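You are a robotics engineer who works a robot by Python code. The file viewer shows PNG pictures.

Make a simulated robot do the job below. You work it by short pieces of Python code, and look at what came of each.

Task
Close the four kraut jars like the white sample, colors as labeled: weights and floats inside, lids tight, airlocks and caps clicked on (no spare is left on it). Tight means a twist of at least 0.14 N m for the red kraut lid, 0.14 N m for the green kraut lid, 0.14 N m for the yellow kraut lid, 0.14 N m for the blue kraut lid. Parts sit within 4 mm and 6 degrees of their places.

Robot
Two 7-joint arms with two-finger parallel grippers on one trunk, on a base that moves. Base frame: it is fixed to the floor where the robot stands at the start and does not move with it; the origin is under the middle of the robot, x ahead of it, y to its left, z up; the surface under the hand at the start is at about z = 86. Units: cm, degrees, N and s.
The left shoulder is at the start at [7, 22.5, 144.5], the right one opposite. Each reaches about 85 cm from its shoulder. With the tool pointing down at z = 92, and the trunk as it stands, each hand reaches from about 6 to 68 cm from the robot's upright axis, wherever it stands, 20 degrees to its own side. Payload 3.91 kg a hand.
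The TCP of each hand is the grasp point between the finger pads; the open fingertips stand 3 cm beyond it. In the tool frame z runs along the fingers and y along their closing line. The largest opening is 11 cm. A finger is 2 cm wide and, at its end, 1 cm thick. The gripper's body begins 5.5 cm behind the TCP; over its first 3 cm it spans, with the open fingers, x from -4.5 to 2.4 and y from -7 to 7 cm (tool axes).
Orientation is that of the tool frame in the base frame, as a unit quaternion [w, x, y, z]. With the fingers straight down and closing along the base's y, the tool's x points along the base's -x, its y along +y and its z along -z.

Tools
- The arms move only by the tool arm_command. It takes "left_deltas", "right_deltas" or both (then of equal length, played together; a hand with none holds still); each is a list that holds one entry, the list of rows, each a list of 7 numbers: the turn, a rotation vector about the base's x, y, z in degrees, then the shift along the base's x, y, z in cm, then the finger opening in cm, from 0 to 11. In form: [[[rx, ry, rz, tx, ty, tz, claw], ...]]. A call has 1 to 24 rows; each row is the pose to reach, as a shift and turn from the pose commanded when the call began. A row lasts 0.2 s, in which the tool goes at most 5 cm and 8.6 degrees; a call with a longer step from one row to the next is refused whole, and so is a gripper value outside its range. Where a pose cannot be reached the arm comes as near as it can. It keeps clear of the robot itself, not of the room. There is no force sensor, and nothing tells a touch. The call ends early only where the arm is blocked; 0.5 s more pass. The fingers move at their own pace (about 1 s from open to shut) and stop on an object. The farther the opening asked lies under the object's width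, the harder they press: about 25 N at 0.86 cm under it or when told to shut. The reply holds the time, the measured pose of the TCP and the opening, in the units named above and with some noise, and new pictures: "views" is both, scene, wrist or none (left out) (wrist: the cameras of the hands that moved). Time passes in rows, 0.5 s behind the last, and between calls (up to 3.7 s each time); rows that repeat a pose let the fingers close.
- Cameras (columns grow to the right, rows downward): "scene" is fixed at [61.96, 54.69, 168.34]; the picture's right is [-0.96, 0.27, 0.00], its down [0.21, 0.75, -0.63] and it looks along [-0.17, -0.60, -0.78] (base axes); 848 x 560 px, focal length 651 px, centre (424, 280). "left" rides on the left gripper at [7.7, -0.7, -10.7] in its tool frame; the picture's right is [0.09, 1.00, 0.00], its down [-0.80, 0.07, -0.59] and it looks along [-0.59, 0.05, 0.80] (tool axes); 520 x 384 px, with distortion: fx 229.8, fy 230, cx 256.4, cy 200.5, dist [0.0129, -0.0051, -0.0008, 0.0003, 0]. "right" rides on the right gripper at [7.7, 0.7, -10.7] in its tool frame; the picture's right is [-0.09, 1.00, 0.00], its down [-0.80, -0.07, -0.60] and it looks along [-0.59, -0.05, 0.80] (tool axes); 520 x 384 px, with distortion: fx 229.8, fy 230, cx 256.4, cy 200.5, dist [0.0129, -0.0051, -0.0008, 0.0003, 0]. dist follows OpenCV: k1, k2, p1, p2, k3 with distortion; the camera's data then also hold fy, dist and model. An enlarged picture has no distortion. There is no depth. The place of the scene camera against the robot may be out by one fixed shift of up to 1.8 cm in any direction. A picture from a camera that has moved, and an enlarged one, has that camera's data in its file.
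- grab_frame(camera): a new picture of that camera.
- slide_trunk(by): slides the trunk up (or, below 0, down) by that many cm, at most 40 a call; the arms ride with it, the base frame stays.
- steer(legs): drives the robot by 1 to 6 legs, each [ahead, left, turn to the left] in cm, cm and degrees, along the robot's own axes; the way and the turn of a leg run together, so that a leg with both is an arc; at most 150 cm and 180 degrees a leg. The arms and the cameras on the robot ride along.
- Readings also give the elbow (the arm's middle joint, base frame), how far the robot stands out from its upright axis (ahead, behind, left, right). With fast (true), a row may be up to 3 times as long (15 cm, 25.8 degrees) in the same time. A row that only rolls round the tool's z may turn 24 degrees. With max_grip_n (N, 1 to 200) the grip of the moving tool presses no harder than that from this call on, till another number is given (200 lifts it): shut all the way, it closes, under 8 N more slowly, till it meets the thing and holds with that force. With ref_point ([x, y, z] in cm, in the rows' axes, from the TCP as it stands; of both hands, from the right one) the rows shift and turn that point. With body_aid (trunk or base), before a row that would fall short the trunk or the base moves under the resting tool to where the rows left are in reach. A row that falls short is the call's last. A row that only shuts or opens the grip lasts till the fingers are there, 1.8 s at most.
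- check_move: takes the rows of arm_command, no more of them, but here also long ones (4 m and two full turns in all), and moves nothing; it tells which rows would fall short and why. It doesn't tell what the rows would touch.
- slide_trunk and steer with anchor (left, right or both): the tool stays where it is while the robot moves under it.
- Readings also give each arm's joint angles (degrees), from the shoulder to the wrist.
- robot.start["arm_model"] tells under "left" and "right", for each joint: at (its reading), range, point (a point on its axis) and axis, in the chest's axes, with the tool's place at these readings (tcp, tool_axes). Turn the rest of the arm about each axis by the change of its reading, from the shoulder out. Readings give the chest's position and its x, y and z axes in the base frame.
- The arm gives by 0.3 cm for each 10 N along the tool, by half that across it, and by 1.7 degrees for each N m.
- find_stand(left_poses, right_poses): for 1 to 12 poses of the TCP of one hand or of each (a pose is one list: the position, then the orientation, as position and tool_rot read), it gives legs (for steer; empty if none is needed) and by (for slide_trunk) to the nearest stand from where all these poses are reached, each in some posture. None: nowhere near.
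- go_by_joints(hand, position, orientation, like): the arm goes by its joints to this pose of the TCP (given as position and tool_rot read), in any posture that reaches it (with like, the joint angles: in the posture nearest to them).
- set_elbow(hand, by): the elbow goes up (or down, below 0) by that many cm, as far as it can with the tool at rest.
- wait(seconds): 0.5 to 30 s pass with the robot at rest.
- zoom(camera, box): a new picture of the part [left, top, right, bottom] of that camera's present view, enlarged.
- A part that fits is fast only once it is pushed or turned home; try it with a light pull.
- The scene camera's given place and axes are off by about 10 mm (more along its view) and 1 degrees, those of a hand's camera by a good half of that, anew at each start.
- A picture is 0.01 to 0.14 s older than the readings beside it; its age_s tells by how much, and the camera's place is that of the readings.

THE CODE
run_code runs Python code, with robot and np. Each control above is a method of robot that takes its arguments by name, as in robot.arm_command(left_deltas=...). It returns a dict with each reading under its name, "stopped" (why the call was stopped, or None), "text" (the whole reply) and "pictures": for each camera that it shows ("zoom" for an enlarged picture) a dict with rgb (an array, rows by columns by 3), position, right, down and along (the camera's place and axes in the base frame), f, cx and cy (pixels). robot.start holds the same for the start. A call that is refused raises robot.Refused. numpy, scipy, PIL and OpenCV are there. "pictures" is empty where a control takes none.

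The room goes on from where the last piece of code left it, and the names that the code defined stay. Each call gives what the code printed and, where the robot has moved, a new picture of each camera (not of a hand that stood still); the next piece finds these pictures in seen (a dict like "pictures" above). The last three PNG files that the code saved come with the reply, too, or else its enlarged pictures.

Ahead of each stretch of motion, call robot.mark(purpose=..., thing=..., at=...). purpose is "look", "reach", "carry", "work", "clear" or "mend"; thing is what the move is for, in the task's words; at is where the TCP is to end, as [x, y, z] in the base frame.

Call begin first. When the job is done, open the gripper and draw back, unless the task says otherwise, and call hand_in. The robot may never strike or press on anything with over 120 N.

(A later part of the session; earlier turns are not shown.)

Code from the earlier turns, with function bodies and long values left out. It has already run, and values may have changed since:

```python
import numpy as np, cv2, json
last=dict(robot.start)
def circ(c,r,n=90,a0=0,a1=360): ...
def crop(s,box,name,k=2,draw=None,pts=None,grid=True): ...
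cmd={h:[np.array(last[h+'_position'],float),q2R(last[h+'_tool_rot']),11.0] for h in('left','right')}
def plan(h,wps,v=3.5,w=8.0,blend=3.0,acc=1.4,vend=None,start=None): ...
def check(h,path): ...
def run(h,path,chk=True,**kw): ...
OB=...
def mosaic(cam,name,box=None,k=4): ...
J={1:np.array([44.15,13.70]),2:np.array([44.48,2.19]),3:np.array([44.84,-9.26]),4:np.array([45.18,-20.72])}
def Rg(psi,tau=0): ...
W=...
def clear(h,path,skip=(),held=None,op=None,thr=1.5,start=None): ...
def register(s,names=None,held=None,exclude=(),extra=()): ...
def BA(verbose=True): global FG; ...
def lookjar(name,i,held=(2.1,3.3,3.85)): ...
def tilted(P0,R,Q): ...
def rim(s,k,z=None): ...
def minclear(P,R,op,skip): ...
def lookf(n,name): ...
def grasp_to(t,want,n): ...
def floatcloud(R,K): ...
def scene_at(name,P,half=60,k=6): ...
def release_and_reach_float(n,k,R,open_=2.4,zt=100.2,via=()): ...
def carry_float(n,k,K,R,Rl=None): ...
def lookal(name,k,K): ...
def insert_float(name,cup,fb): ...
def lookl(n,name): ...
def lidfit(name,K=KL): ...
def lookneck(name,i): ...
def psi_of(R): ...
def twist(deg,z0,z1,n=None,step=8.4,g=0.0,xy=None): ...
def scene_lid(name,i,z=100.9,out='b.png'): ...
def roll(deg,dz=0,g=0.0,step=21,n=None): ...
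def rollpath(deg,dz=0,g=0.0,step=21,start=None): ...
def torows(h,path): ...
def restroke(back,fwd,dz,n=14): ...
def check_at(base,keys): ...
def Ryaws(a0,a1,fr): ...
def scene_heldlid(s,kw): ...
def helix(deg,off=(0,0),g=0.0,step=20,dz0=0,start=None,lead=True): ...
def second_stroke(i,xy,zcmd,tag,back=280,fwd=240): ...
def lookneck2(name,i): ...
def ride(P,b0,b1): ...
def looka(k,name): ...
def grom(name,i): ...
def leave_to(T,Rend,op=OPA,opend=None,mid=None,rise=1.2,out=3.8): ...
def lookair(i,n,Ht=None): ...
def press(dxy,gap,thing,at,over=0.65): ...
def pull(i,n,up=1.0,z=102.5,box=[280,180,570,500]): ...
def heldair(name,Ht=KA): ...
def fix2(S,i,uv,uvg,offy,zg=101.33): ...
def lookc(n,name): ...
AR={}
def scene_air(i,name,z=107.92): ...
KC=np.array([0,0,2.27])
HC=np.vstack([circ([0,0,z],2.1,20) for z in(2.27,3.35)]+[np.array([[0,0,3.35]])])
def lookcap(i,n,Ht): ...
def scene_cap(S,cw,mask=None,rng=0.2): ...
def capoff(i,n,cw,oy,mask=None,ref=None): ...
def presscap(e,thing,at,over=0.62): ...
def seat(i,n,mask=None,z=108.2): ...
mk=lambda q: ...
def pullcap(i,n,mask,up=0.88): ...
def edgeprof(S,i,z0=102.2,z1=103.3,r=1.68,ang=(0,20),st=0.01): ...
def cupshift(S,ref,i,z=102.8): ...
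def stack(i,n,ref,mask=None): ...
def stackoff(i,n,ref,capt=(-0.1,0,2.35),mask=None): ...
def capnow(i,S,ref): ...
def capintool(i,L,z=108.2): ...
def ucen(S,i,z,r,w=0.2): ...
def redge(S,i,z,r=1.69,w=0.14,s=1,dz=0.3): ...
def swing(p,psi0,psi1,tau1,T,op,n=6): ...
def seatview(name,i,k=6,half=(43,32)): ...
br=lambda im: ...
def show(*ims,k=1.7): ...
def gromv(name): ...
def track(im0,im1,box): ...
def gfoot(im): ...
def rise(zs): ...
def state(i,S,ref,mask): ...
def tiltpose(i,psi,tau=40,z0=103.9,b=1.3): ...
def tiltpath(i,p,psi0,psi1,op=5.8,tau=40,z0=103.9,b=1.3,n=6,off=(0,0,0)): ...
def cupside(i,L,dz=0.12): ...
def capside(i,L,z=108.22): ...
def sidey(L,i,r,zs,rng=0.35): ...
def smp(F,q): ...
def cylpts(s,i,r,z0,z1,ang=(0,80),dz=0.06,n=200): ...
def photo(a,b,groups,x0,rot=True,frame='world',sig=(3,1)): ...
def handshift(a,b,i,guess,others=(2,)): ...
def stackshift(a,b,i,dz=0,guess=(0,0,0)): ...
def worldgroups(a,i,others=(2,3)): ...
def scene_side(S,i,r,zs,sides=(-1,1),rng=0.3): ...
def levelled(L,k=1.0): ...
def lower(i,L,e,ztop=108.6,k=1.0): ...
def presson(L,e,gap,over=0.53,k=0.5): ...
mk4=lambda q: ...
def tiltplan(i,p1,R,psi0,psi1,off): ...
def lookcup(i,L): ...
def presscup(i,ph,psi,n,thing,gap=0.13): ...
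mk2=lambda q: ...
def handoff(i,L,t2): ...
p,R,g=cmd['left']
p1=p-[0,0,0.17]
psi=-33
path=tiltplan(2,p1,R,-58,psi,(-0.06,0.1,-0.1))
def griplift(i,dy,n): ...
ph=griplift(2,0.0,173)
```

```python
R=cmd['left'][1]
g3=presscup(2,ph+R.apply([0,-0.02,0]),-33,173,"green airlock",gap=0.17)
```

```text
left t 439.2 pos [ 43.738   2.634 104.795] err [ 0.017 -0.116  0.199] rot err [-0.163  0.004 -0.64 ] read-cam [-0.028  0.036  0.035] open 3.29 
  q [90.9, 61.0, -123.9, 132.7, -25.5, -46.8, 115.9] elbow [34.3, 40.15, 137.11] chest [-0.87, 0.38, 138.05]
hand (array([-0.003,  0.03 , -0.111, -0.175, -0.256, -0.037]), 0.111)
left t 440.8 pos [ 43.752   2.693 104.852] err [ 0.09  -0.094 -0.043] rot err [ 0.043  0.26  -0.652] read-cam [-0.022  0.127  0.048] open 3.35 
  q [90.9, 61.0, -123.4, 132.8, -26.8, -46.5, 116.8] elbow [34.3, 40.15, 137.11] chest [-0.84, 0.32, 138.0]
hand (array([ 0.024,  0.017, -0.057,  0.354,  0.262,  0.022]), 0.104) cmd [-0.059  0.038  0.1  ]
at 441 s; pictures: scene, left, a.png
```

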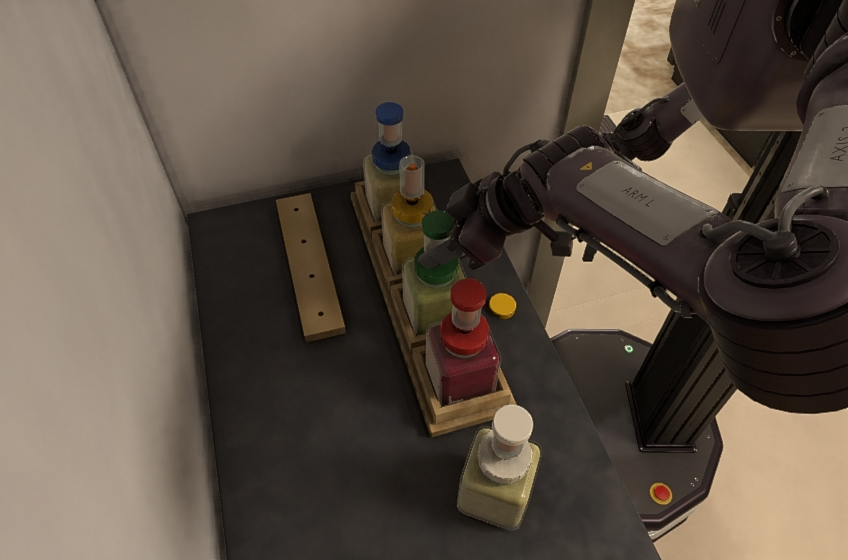

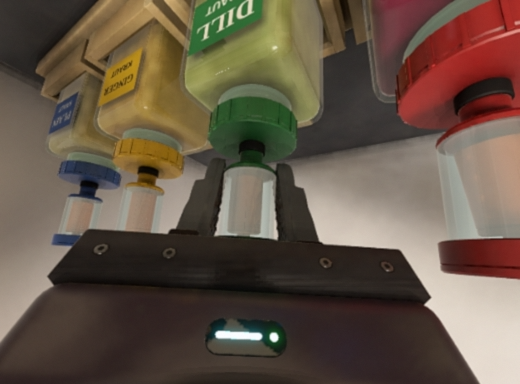

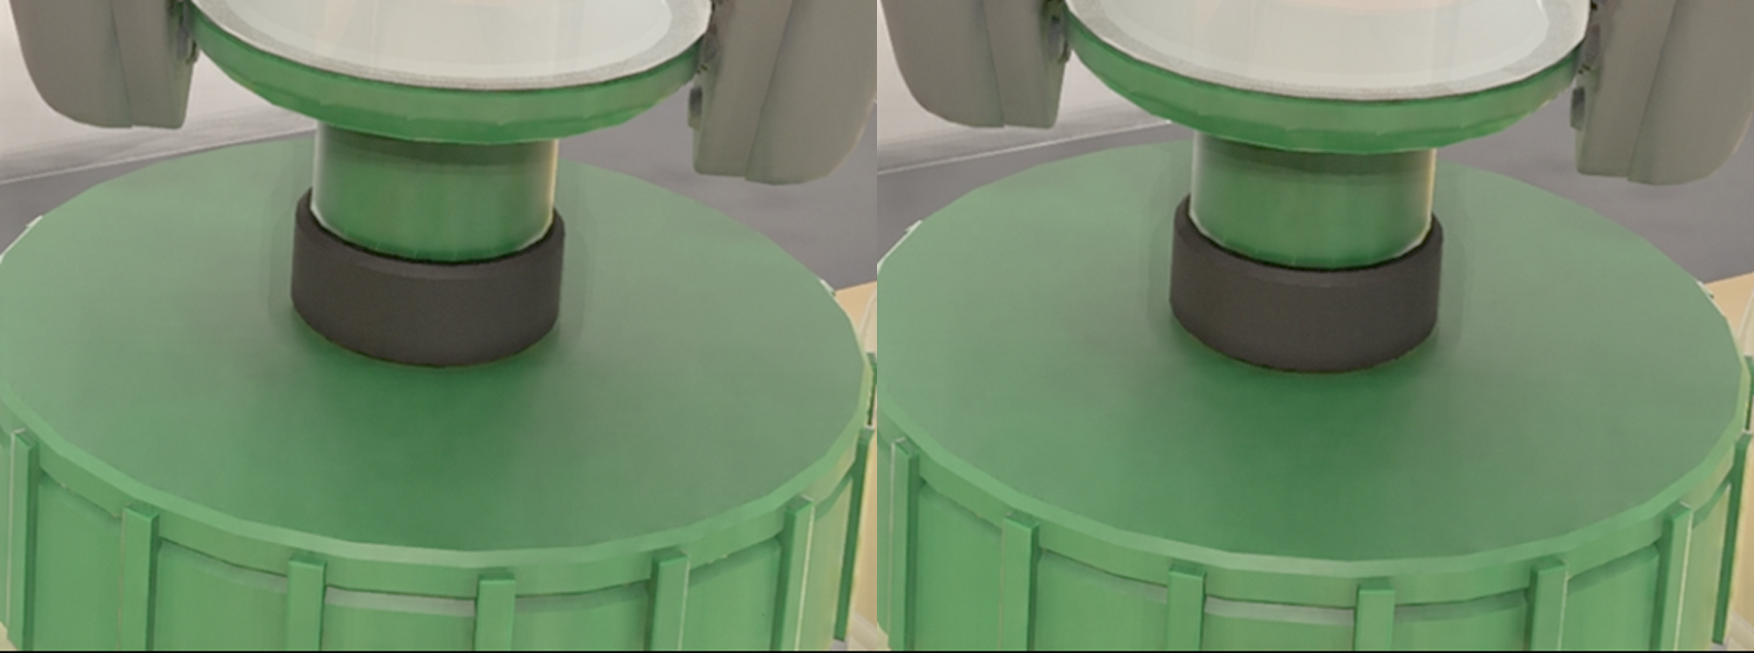

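```python
p,R,g=cmd['left'];p=p.copy();u=np.array([-np.cos(np.radians(-33)),-np.sin(np.radians(-33)),0])
x,y=OB['yc'][1:3];Ty=np.array([x-0.05,y+0.08,91.35]);psi=-28
path=plan('left',[(p+5.5*u+[0,0,0.3],Rg(-33,32),6.2),(np.array([33.8,3.4,99.0]),Rg(psi-2,9),6.2),(Ty+[-0.1,0,3],Rg(psi,0),6.2),(Ty,Rg(psi),6.2)],start=[p,R,6.2])
print(check('left',path));clear('left',path,thr=3,skip=('yc',),start=[p,R,6.2])
robot.mark(purpose="clear",thing="green airlock",at=[float(v) for v in p])
run('left',[(p,R,6.2)],chk=False,max_grip_n=24);assert last['left_opening']>6.0
mosaic('left','L177');print('hand',handshift('L173','L177',2,[0,0,0.1],others=()));g4=gromv('L177g').copy();show(g3,g4)
```

```text
every row is in reach
clearance 9 rows {'neck2': (1.17, 'tip', 0), 'air2': (1.37, 'tip', 0), 'cap2': (1.45, 'fing', 0), 'jar2': (1.6, 'tip', 4), 'rack': (1.96, 'fing', 8), 'cap1': (2.03, 'rail', 0), 'grom2': (2.3, 'tip', 0), 'table': (2.35, 'tip', 8), 'jar1': (2.41, 'tip', 3), 'air1': (2.44, 'rail', 0), 'neck1': (2.95, 'tip', 2)}
left t 441.8 pos [ 43.744   2.719 105.126] err [ 0.082 -0.069  0.23 ] rot err [-0.015  0.326 -0.604] read-cam [-0.114  0.161 -0.086] open 6.16 
  q [91.2, 61.2, -123.2, 133.0, -27.2, -46.3, 117.1] elbow [33.97, 40.33, 137.16] chest [-0.87, 0.34, 138.01]
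hand (array([0.042, 0.112, 0.129, 0.129, 0.303, 0.097]), 0.175)
at 442 s; pictures: scene, left, a.png
```

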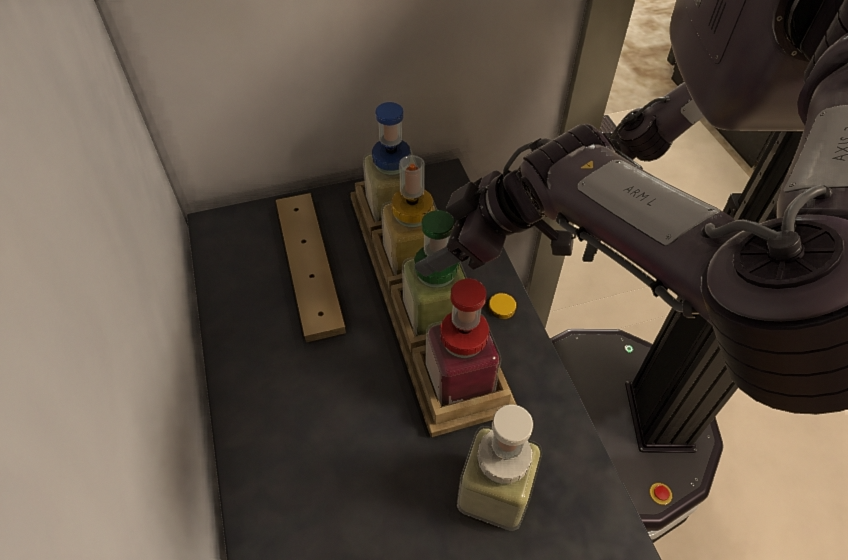

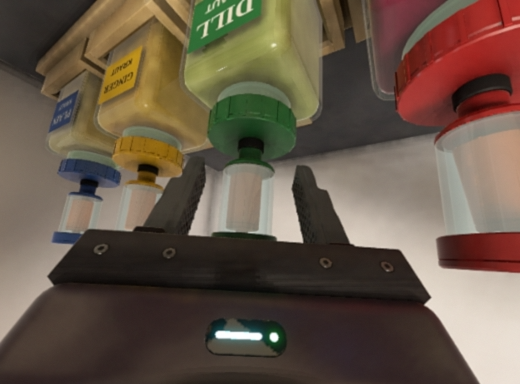

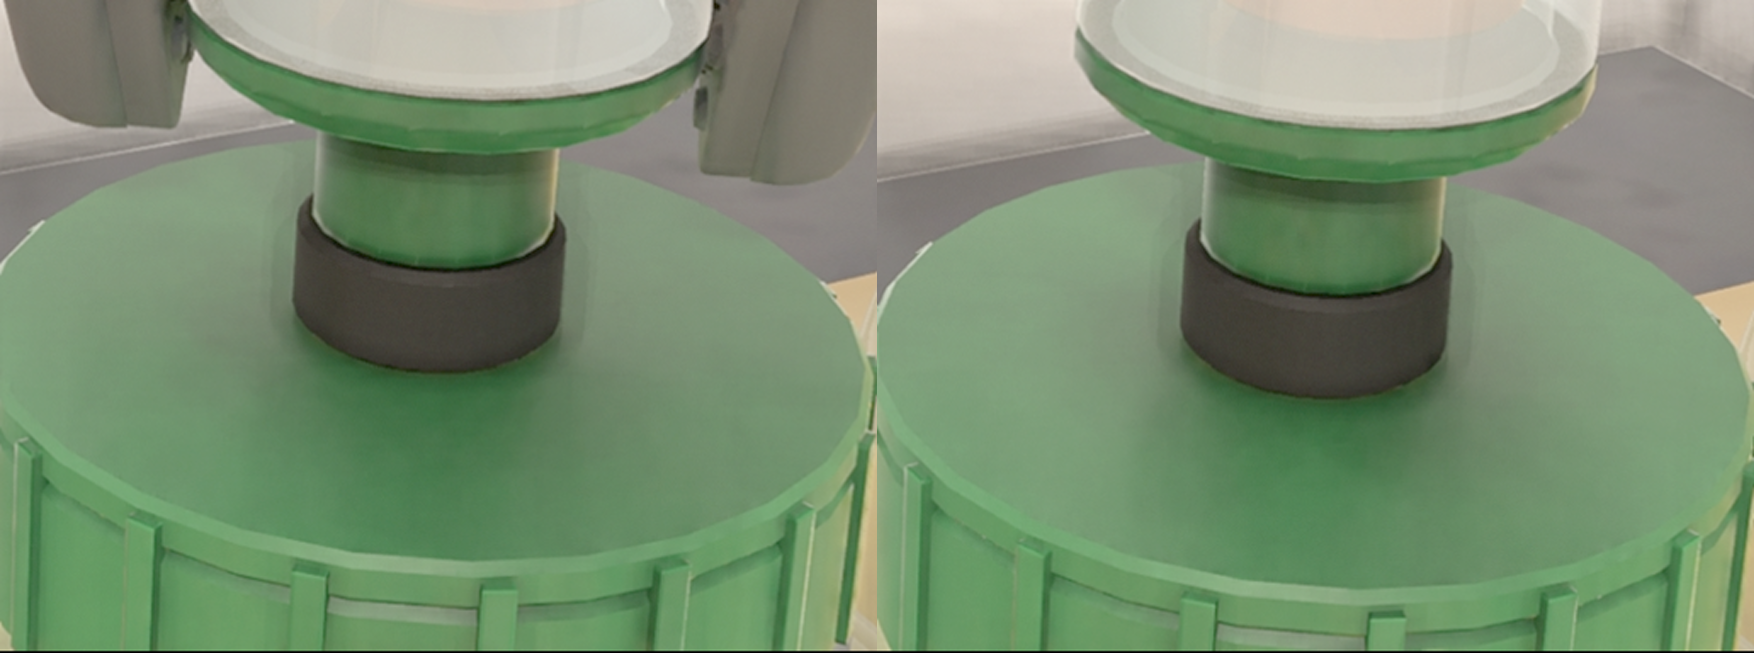

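```python
robot.mark(purpose="reach",thing="yellow cap",at=[float(x),float(y),89.2])
run('left',path)
t=lookc('yc','L178')
state(2,'S178','REF2',None)
im=crop('S178',[290,100,560,520],'b.png',2.0,[circ([*J[2],102.71],1.68,24)])
```

```text
left t 444.1 pos [33.569  2.412 91.421] err [-0.058 -0.075  0.071] rot err [-0.259  0.428 -0.454] read-cam [ 0.191 -0.082  0.089] open 6.16 
  q [79.3, 31.5, -120.3, 111.2, -58.4, -20.6, 153.4] elbow [40.92, 26.66, 131.81] chest [-0.72, 0.3, 137.95]
register L178 dp [-0.045  0.013 -0.017  0.064 -0.008  0.035] prior [-0.051  0.008 -0.017  0.096 -0.041  0.044] tcp [33.632  2.404 91.456] {'yc': 0.2}
yc [33.68  2.41] n 41 med 0.21
cap top in tool [-0.057  0.061  4.516]
---  S178 foot-grommet [0.48 0.17] grommet [-0.59 -0.18] cap [ 44.537   2.211 108.206] cmd [33.626  2.487 91.35 ]
at 444 s; pictures: scene, left, a.png, b.png
```

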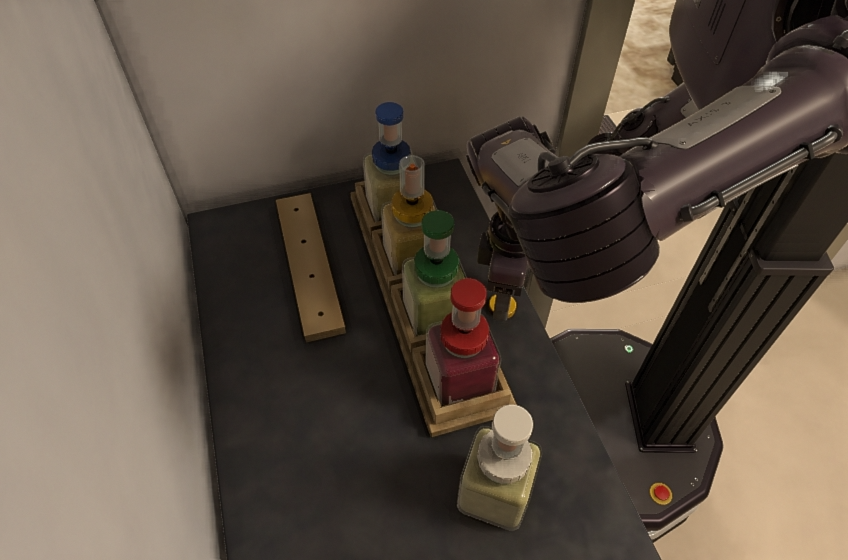

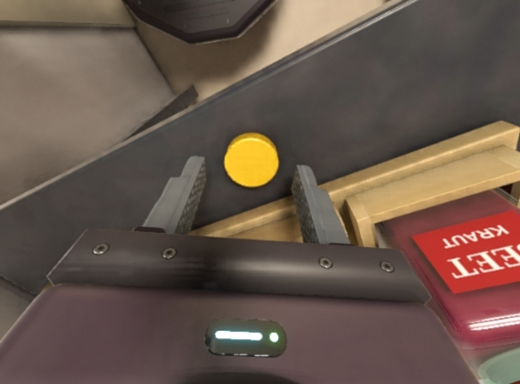

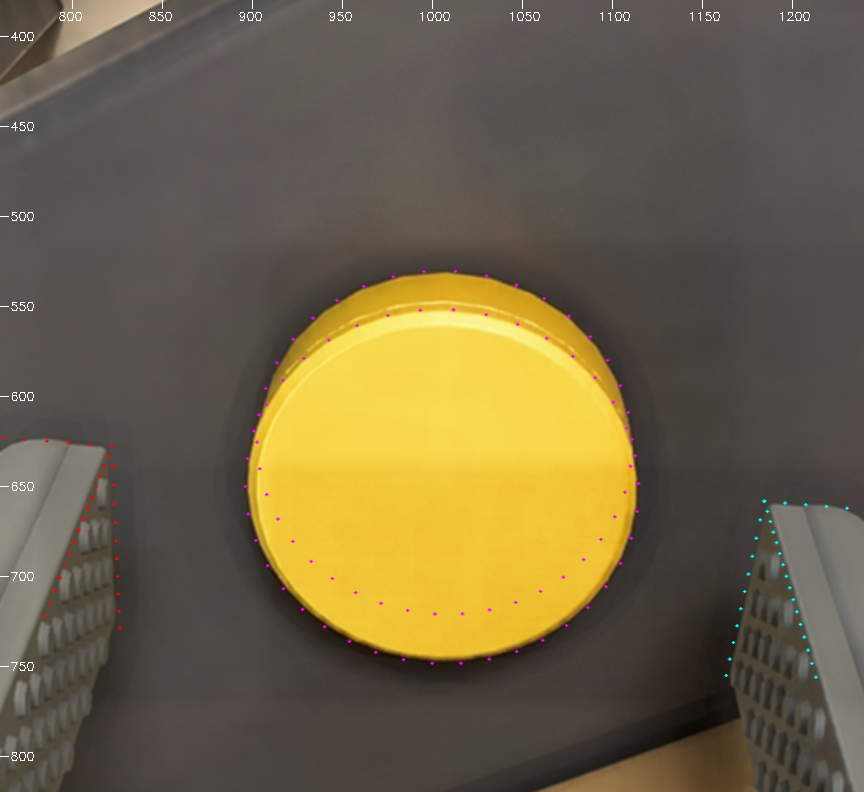

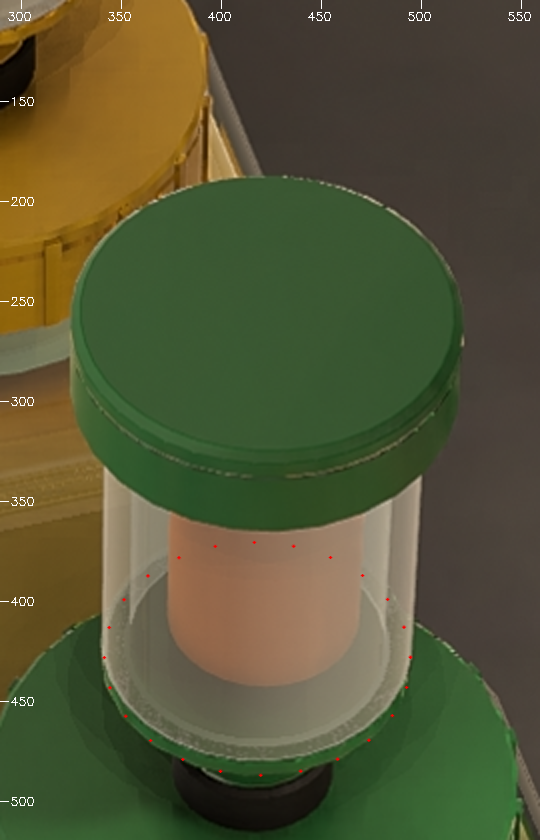

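```python
grasp_to(t,KC,24)
t2=lookc('yc','L179')
assert 3.85<last['left_opening']<4.15 and abs(t2[0])<0.25 and abs(t2[2]-2.27)<0.25
W.pop('yc',None)
p,R,g=cmd['left']
H3=np.r_[J[3][0]-0.02,J[3][1]+0.08,111.7]
psi=-58
path=plan('left',[(p+[0,-0.3,6],R,0),(np.array([34.3,-3,106]),Rg(-36),0),(np.array([38.5,-7.5,113.0]),Rg(-48),0),(H3+[-1.6,0.3,1.3],Rg(psi),0),(H3,Rg(psi),0)],v=4.2)
print(psi,check('left',path));clear('left',path,held=HC,op=4.0,thr=2.5,skip=('table',))
```

```text
left t 446.3 pos [33.757  2.348 89.331] err [ 0.052 -0.166  0.227] rot err [-0.27   0.433 -0.473] read-cam [-0.047  0.132 -0.021] open 4.03 
  q [76.5, 30.5, -121.1, 107.6, -56.0, -21.6, 150.6] elbow [40.52, 26.41, 130.42] chest [-0.73, 0.3, 137.95]
register L179 dp [-0.04   0.014 -0.008 -0.082  0.096 -0.046] prior [-0.046  0.006 -0.008 -0.023  0.066 -0.011] tcp [33.675  2.443 89.285] {'yc': 0.3}
yc [33.68  2.41] n 41 med 0.25
cap top in tool [-0.03  -0.009  2.345]
-58 every row is in reach
clearance 11 rows {'air3': (0.35, 'held', 10), 'jar2': (1.87, 'box', 0), 'rack': (2.42, 'fing', 0)}
at 446 s; pictures: scene, left, a.png
```

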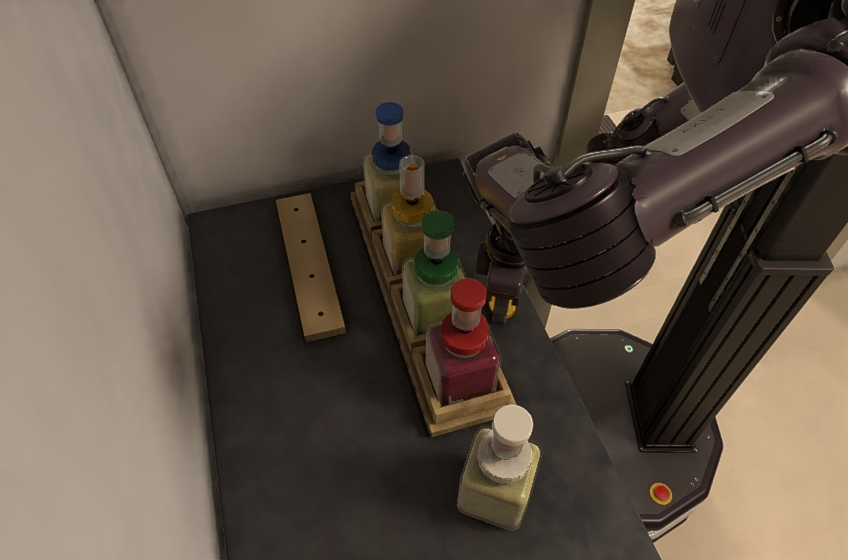

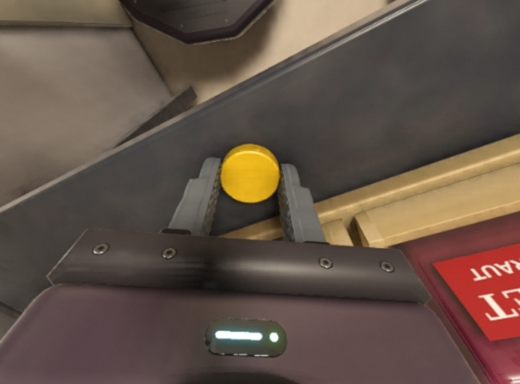

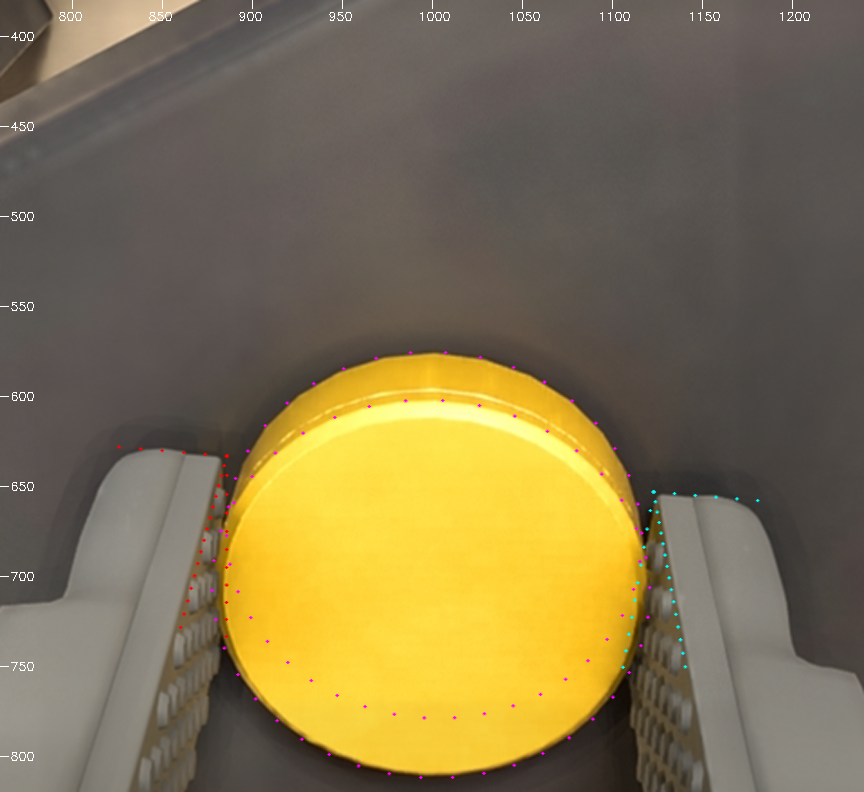

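```python
robot.mark(purpose="carry",thing="yellow cap",at=[float(v) for v in H3])
run('left',path)
cw,G,oy=lookcap(3,180,t2);levelled('L180')
mk3=lambda q:(q[:,0]>402)
e=capoff(3,180,cw,oy,mk3,ref=AR[3]+[0.04,0,0])
```

```text
left t 449.7 pos [ 44.875  -9.109 111.688] err [ 0.08   0.126 -0.012] rot err [ 0.144  0.332 -0.382] read-cam [-0.095 -0.061  0.122] open 4.03 
  q [110.8, 14.2, -115.5, 96.0, -68.0, 18.3, 128.1] elbow [40.14, 18.05, 147.43] chest [-0.68, 0.14, 137.84]
register L180 dp [-0.039  0.012 -0.014 -0.048 -0.031  0.061] prior [-0.039  0.012 -0.014 -0.048 -0.031  0.061] tcp [ 44.828  -9.139 111.749] {}
cap top [ 44.85   -9.195 109.403] 6.09 tool [-0.071 -0.     2.345]  cup [ 44.828  -9.247 107.87 ] 5.25 off along tool y 0.04626323939556998
lean [-0.106 -0.344 -0.   ]
cap top - rim centre [-0.021  0.121  1.601] 4.96
at 450 s; pictures: scene, left, a.png, b.png
```

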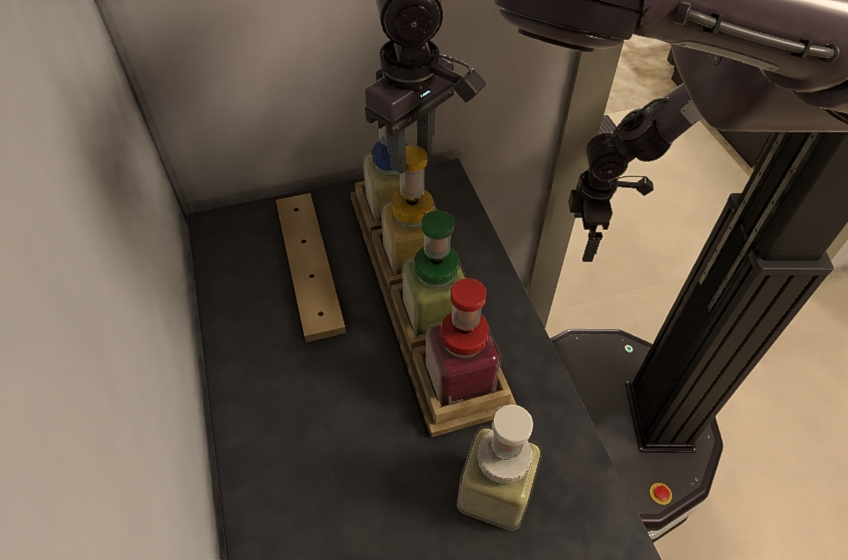

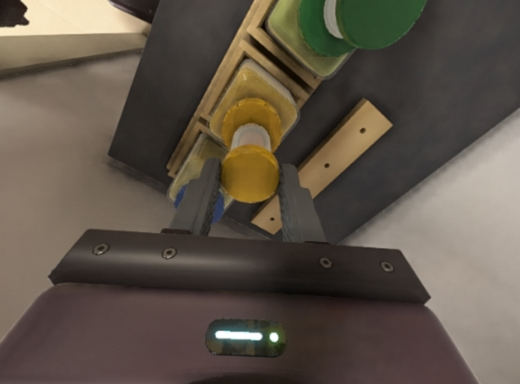

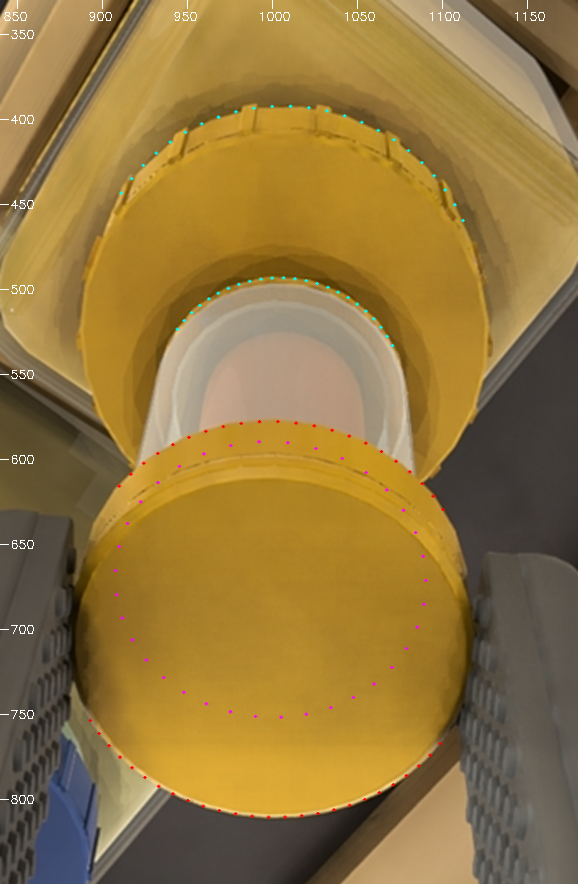

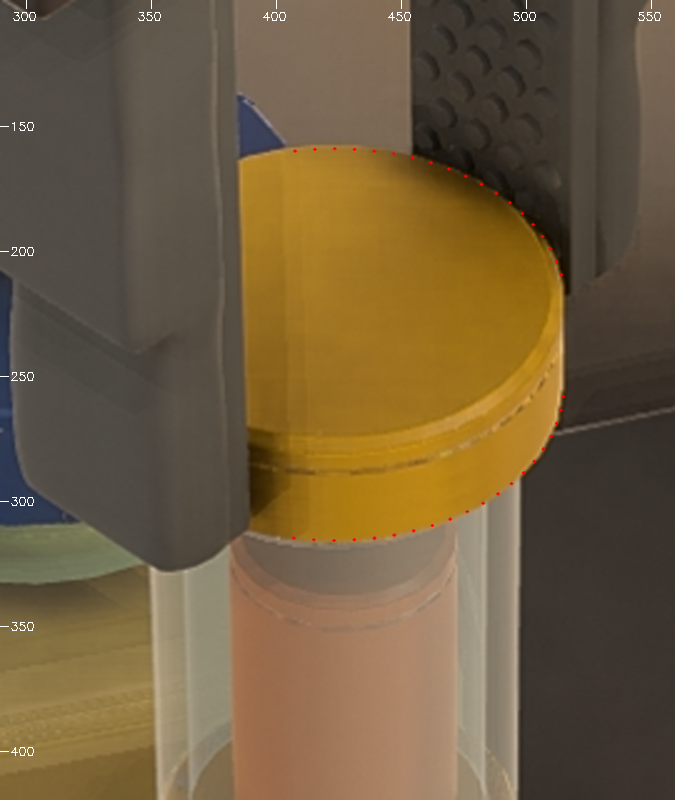

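```python
robot.mark(purpose="carry",thing="yellow cap",at=[float(J[3][0]),float(J[3][1]),110.7])
run('left',lower(3,'L180',e*[1,0.8,1],ztop=108.58,k=0.6))
cw,G,oy=lookcap(3,181,t2)
e=capoff(3,181,cw,oy,mk3,ref=AR[3]+[0.04,0,0]);levelled('L181')
sidey('L181',3,1.68,np.linspace(103.6,105.2,12))
state(3,'S181','REF3',mk3);print(AR[3])
```

```text
lean [-0.106 -0.344 -0.   ]
left t 450.6 pos [ 44.76   -9.258 110.83 ] err [-0.046  0.07   0.02 ] rot err [ 0.263  0.693 -0.253] read-cam [-0.02  -0.172  0.02 ] open 4.03 
  q [109.7, 13.7, -115.9, 95.4, -67.4, 17.5, 128.0] elbow [40.18, 17.5, 146.86] chest [-0.67, 0.14, 137.84]
register L181 dp [-0.067 -0.065 -0.078 -0.01  -0.086  0.01 ] prior [-0.067 -0.065 -0.078 -0.01  -0.086  0.01 ] tcp [ 44.75   -9.344 110.84 ] {}
cap top [ 44.765  -9.395 108.494] 5.92 tool [-0.065 -0.002  2.345]  cup [ 44.743  -9.299 107.87 ] 5.34 off along tool y -0.03173372168572754
cap top - rim centre [-0.026 -0.019  0.759] 5.0
lean [-0.134 -0.421 -0.   ]
L181 edges [-0.035 -0.07 ] tool y 0.051
---  S181 foot-grommet [0.23 0.05] grommet [-0.28 -0.07] cap [ 44.834  -9.315 108.639] cmd [ 44.806  -9.328 110.809]
[ 44.823  -9.315 107.867]
at 451 s; pictures: scene, left, a.png, b.png
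```

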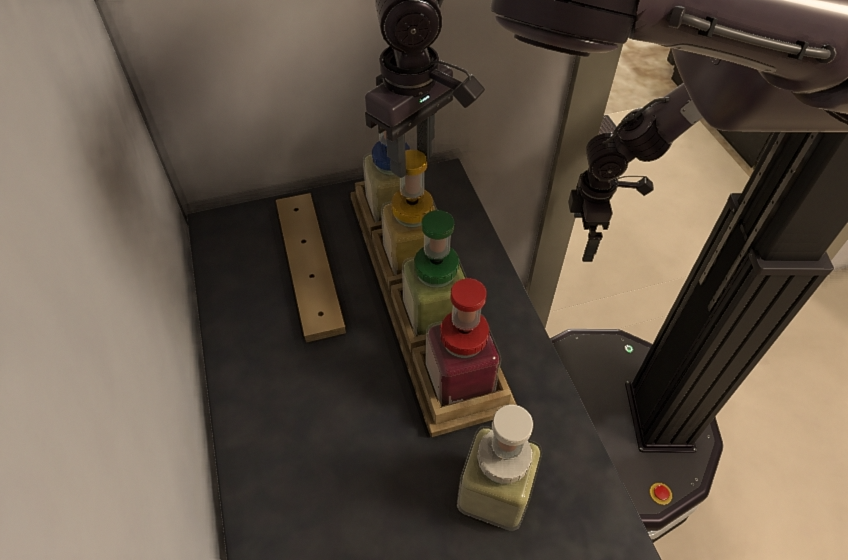

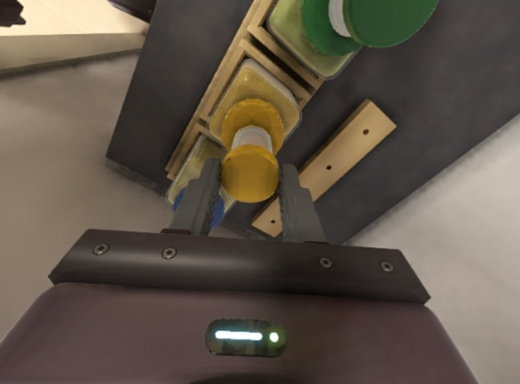

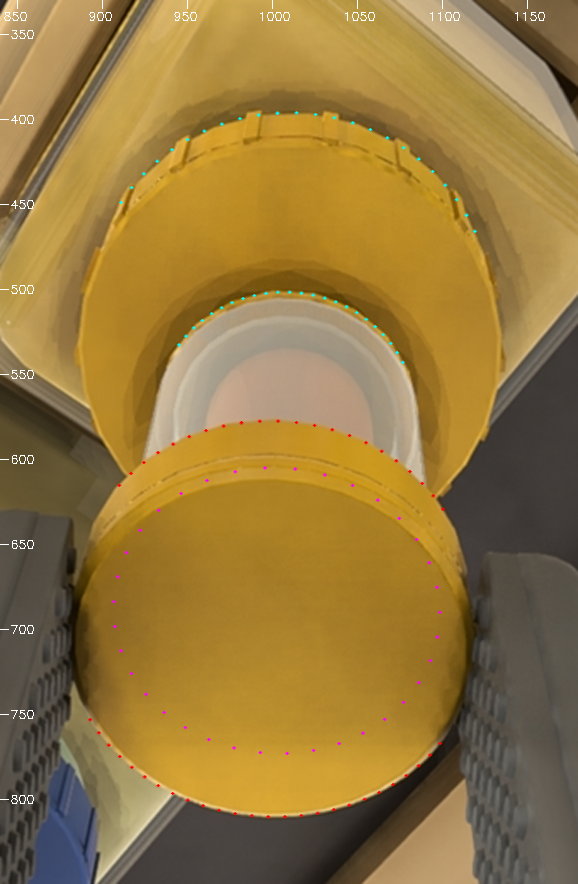

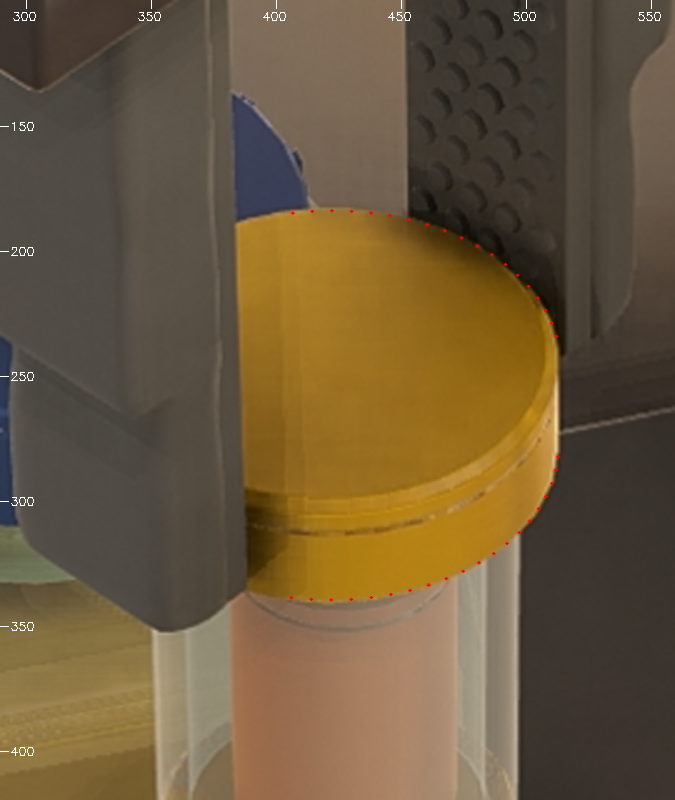

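```python
robot.mark(purpose="work",thing="yellow cap",at=[float(J[3][0]),float(J[3][1]),110.4])
pn=presson('L181',[-0.05,-0.015],0.41,over=0.52,k=0.5)
state(3,'S182','REF3',mk3);handoff(3,'L182',t2)
im=crop('S182',[290,100,560,520],'b.png',2.0,[circ([*J[3],102.71],1.68,24)])
```

```text
lean [-0.134 -0.421 -0.   ]
left t 451.9 pos [ 44.832  -9.412 110.643] err [-0.013 -0.102  0.764] rot err [ 0.142  0.367 -0.235] read-cam [ 0.008  0.062 -0.113] open 4.03 
  q [109.5, 13.4, -116.7, 95.3, -66.4, 16.9, 128.3] elbow [40.49, 17.99, 146.9] chest [-0.86, 0.28, 137.94]
---  S182 foot-grommet [-0.79 -0.2 ] grommet [-0.32 -0.08] cap [ 44.889  -9.315 108.277] cmd [ 44.845  -9.31  109.879]
register L182 dp [-0.033 -0.025 -0.087  0.004  0.031 -0.056] prior [-0.033 -0.025 -0.087  0.004  0.031 -0.056] tcp [ 44.836  -9.381 110.586] {}
L182 edges [0.01  0.015] tool y 0.023
cap in tool [-0.068  0.005  2.346]
lean [0.023 0.075 0.   ]
at 452 s; pictures: scene, left, b.png
```

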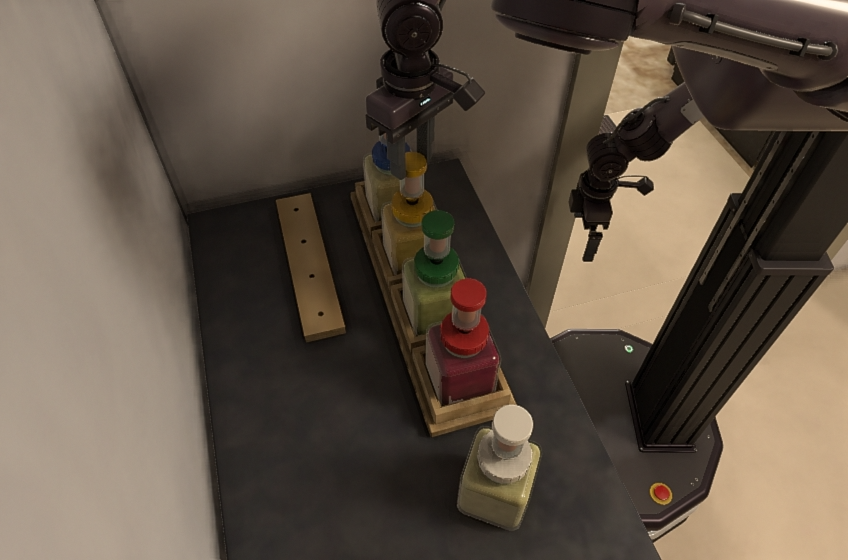

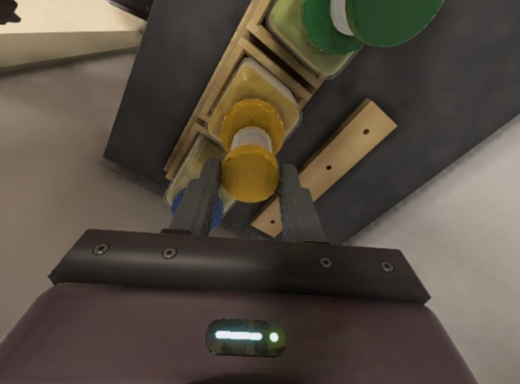

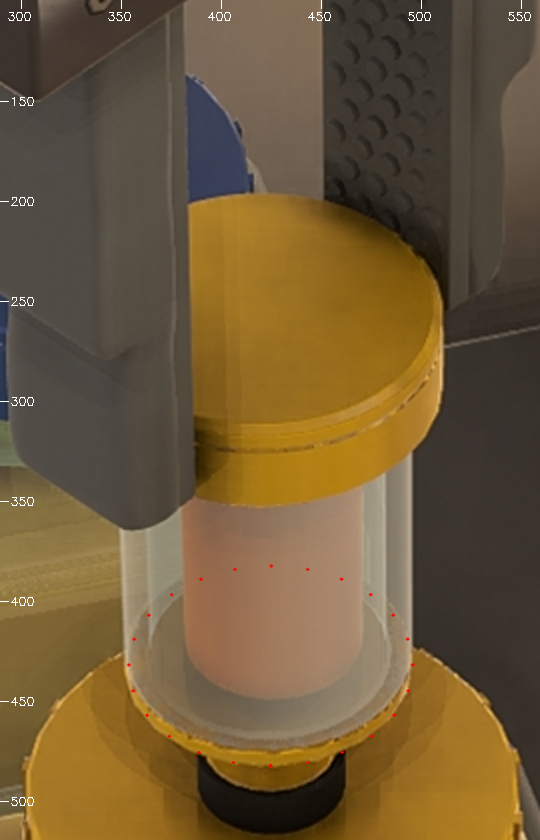

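```python
p,R,g=cmd['left'];p=p.copy()
robot.mark(purpose="work",thing="yellow cap",at=[float(v) for v in p+[0,0,0.8]])
run('left',[(p+[0,0,0.32],R,0)]*4+[(p+[0,0,z],R,0) for z in(0.5,0.67,0.82)],max_grip_n=1)
state(3,'S183','REF3',mk3)
im=crop('S183',[290,100,560,520],'b.png',2.0,[circ([*J[3],102.71],1.68,24)])
```

```text
left t 453.5 pos [ 44.943  -9.292 110.783] err [0.098 0.018 0.084] rot err [ 0.194  0.666 -0.355] read-cam [ 0.007  0.072 -0.063] open 4.08 
  q [109.8, 13.7, -116.4, 95.5, -66.7, 17.2, 128.2] elbow [40.52, 17.76, 147.04] chest [-0.73, 0.32, 137.9]
---  S183 foot-grommet [-1.98 -9.54] grommet [-0.23 -0.02] cap [ 44.907  -9.315 108.566] cmd [ 44.845  -9.31  110.699]
at 454 s; pictures: scene, b.png
```

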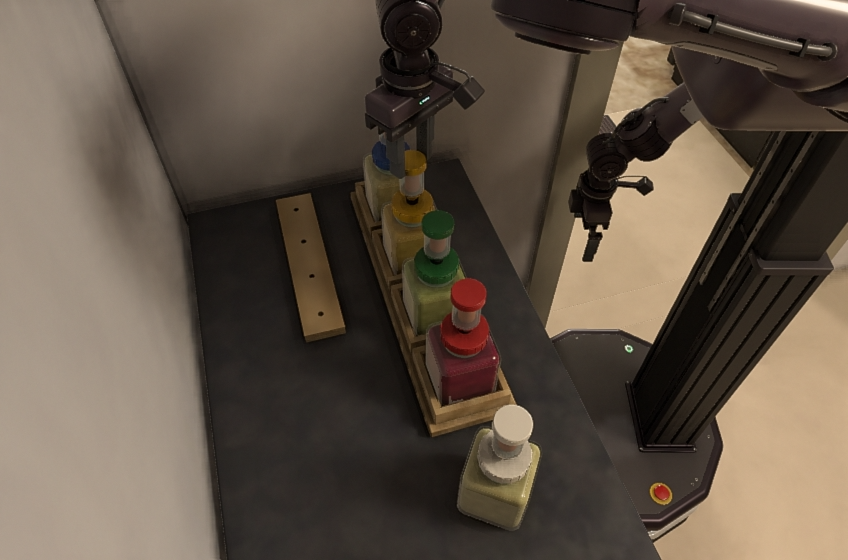

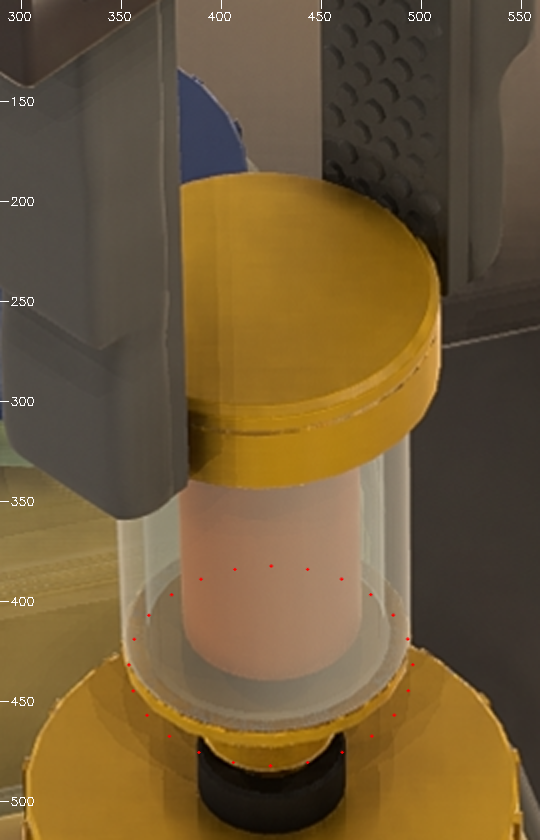

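```python
W['cap3']=('c',J[3],2.07,107.15,108.45)
p,R,g=cmd['left'];p1=p-[0,0,0.15]
psi=-33;path=tiltplan(3,p1,R,-58,psi,(-0.04,0.1,-0.1))
print(check('left',[(p1,R,5.8)]+path)[:300]);clear('left',path,start=[p1,R,5.8],thr=2.5)
assert 'every row' in check('left',[(p1,R,5.8)]+path)
robot.mark(purpose="mend",thing="yellow airlock",at=[float(v) for v in path[-1][0]])
run('left',[(p1,R,0),(p1,R,5.8)],chk=False,max_grip_n=26);assert last['left_opening']>5.5
run('left',path)
ya,yb=lookcup(3,'L184')
```

```text
every row is in reach
clearance 8 rows {'cap3': (0.78, 'fing', 5), 'neck3': (1.05, 'tip', 7), 'air3': (1.13, 'tip', 7), 'cap2': (1.86, 'rail', 6), 'grom3': (2.01, 'tip', 7), 'air2': (2.28, 'rail', 6)}
left t 454.4 pos [ 44.844  -9.452 110.544] err [-0.001 -0.142 -0.006] rot err [ 0.194  0.663 -0.358] read-cam [0.076 0.202 0.156] open 5.8 
  q [109.6, 13.5, -116.5, 95.3, -66.7, 17.2, 128.2] elbow [40.7, 17.35, 146.79] chest [-0.74, 0.32, 137.9]
left t 457.1 pos [ 44.114  -8.828 104.949] err [ 0.04  -0.068  0.153] rot err [ 0.063  0.267 -0.456] read-cam [-0.054 -0.022  0.101] open 5.8 
  q [95.1, 28.2, -119.3, 119.5, -46.2, -45.5, 151.7] elbow [41.61, 24.94, 138.99] chest [-0.76, 0.33, 137.76]
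register L184 dp [ 0.028  0.014  0.035 -0.027 -0.011  0.051] prior [ 0.028  0.014  0.035 -0.027 -0.011  0.051] tcp [ 44.087  -8.839 104.999] {}
cup axis [ 44.884  -9.374 102.81 ] 3.23 in tool [-0.036 -0.006  1.459]
L184 edges [-0.015 -0.02 ] tool y -0.012
L184 edges [-0.04 -0.02] tool y -0.021
at 457 s; pictures: scene, left, a.png
```

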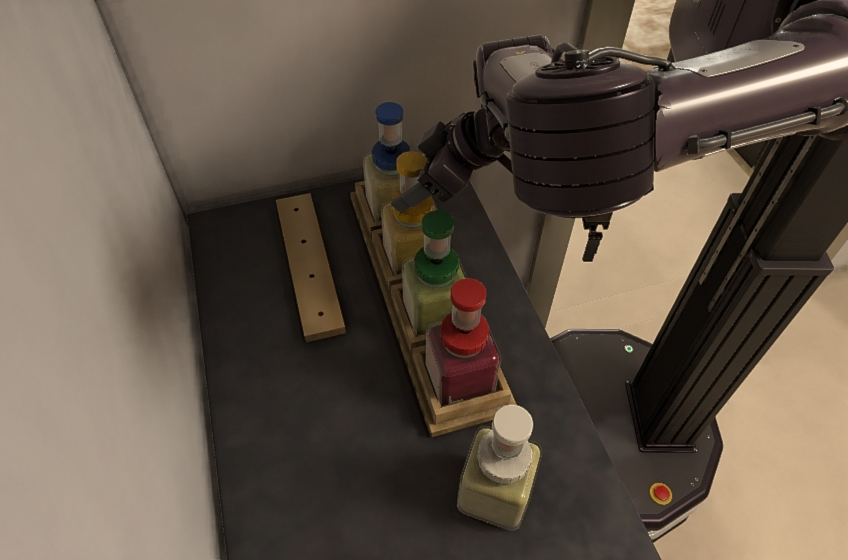

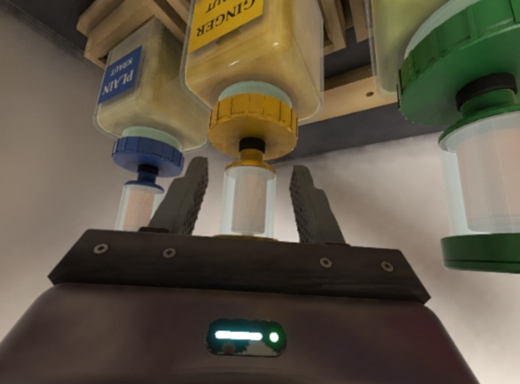

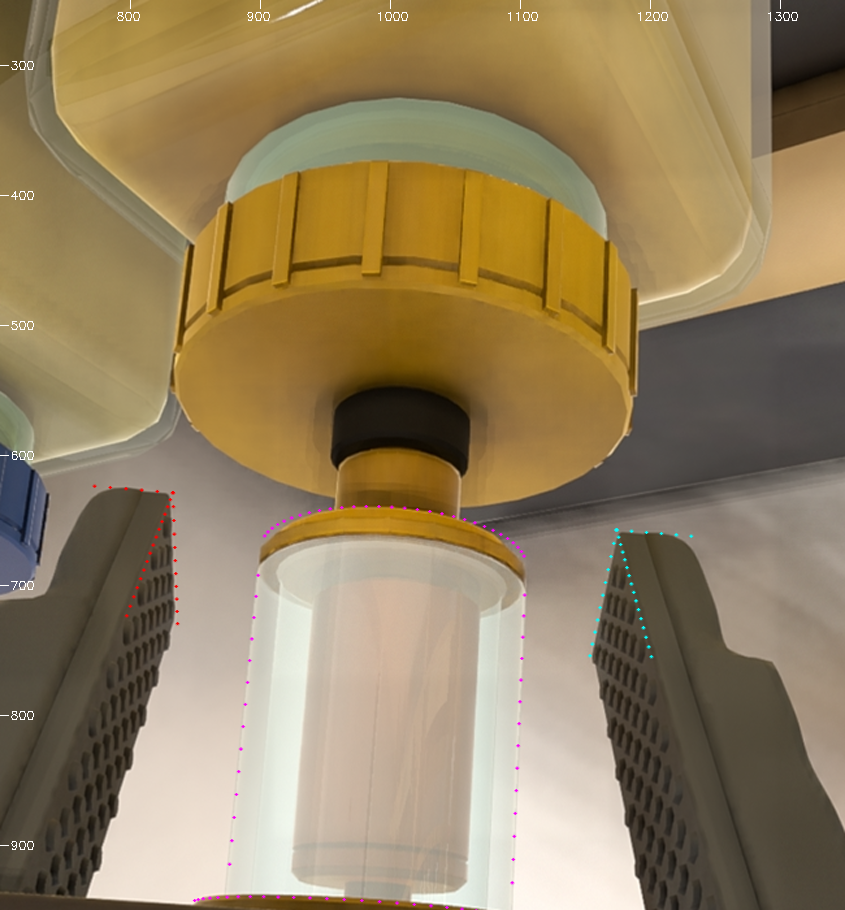

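```python
ph=griplift(3,0.0,185)
```

```text
left t 458.2 pos [ 44.133  -8.981 104.846] err [ 0.059 -0.221  0.05 ] rot err [ 0.188  0.521 -0.51 ] read-cam [-0.073  0.141  0.174] open 3.29 
  q [95.0, 28.2, -119.2, 119.4, -46.3, -45.3, 151.6] elbow [41.61, 24.94, 138.99] chest [-0.76, 0.34, 137.76]
register L185 dp [-0.02  -0.061  0.056 -0.037  0.071  0.087] prior [-0.02  -0.061  0.056 -0.037  0.071  0.087] tcp [ 44.097  -8.911 104.933] {}
left t 459.6 pos [ 44.209  -8.765 105.657] err [ 0.135 -0.005  0.061] rot err [ 0.147  0.33  -0.466] read-cam [-0.099 -0.065  0.113] open 3.29 
  q [95.2, 28.8, -117.5, 120.1, -48.5, -44.8, 152.4] elbow [41.63, 25.23, 139.07] chest [-0.76, 0.35, 137.76]
register L186 dp [-0.032  0.044 -0.036 -0.05  -0.032  0.056] prior [-0.032  0.044 -0.036 -0.05  -0.032  0.056] tcp [ 44.16   -8.798 105.714] {}
L186 edges [0.025 0.045] tool y -0.026
L186 edges [0.06  0.065] tool y -0.006
hand (array([ 0.077, -0.01 ,  0.817, -0.109,  0.319,  0.162]), 0.198)
at 460 s; pictures: scene, left, a.png
```

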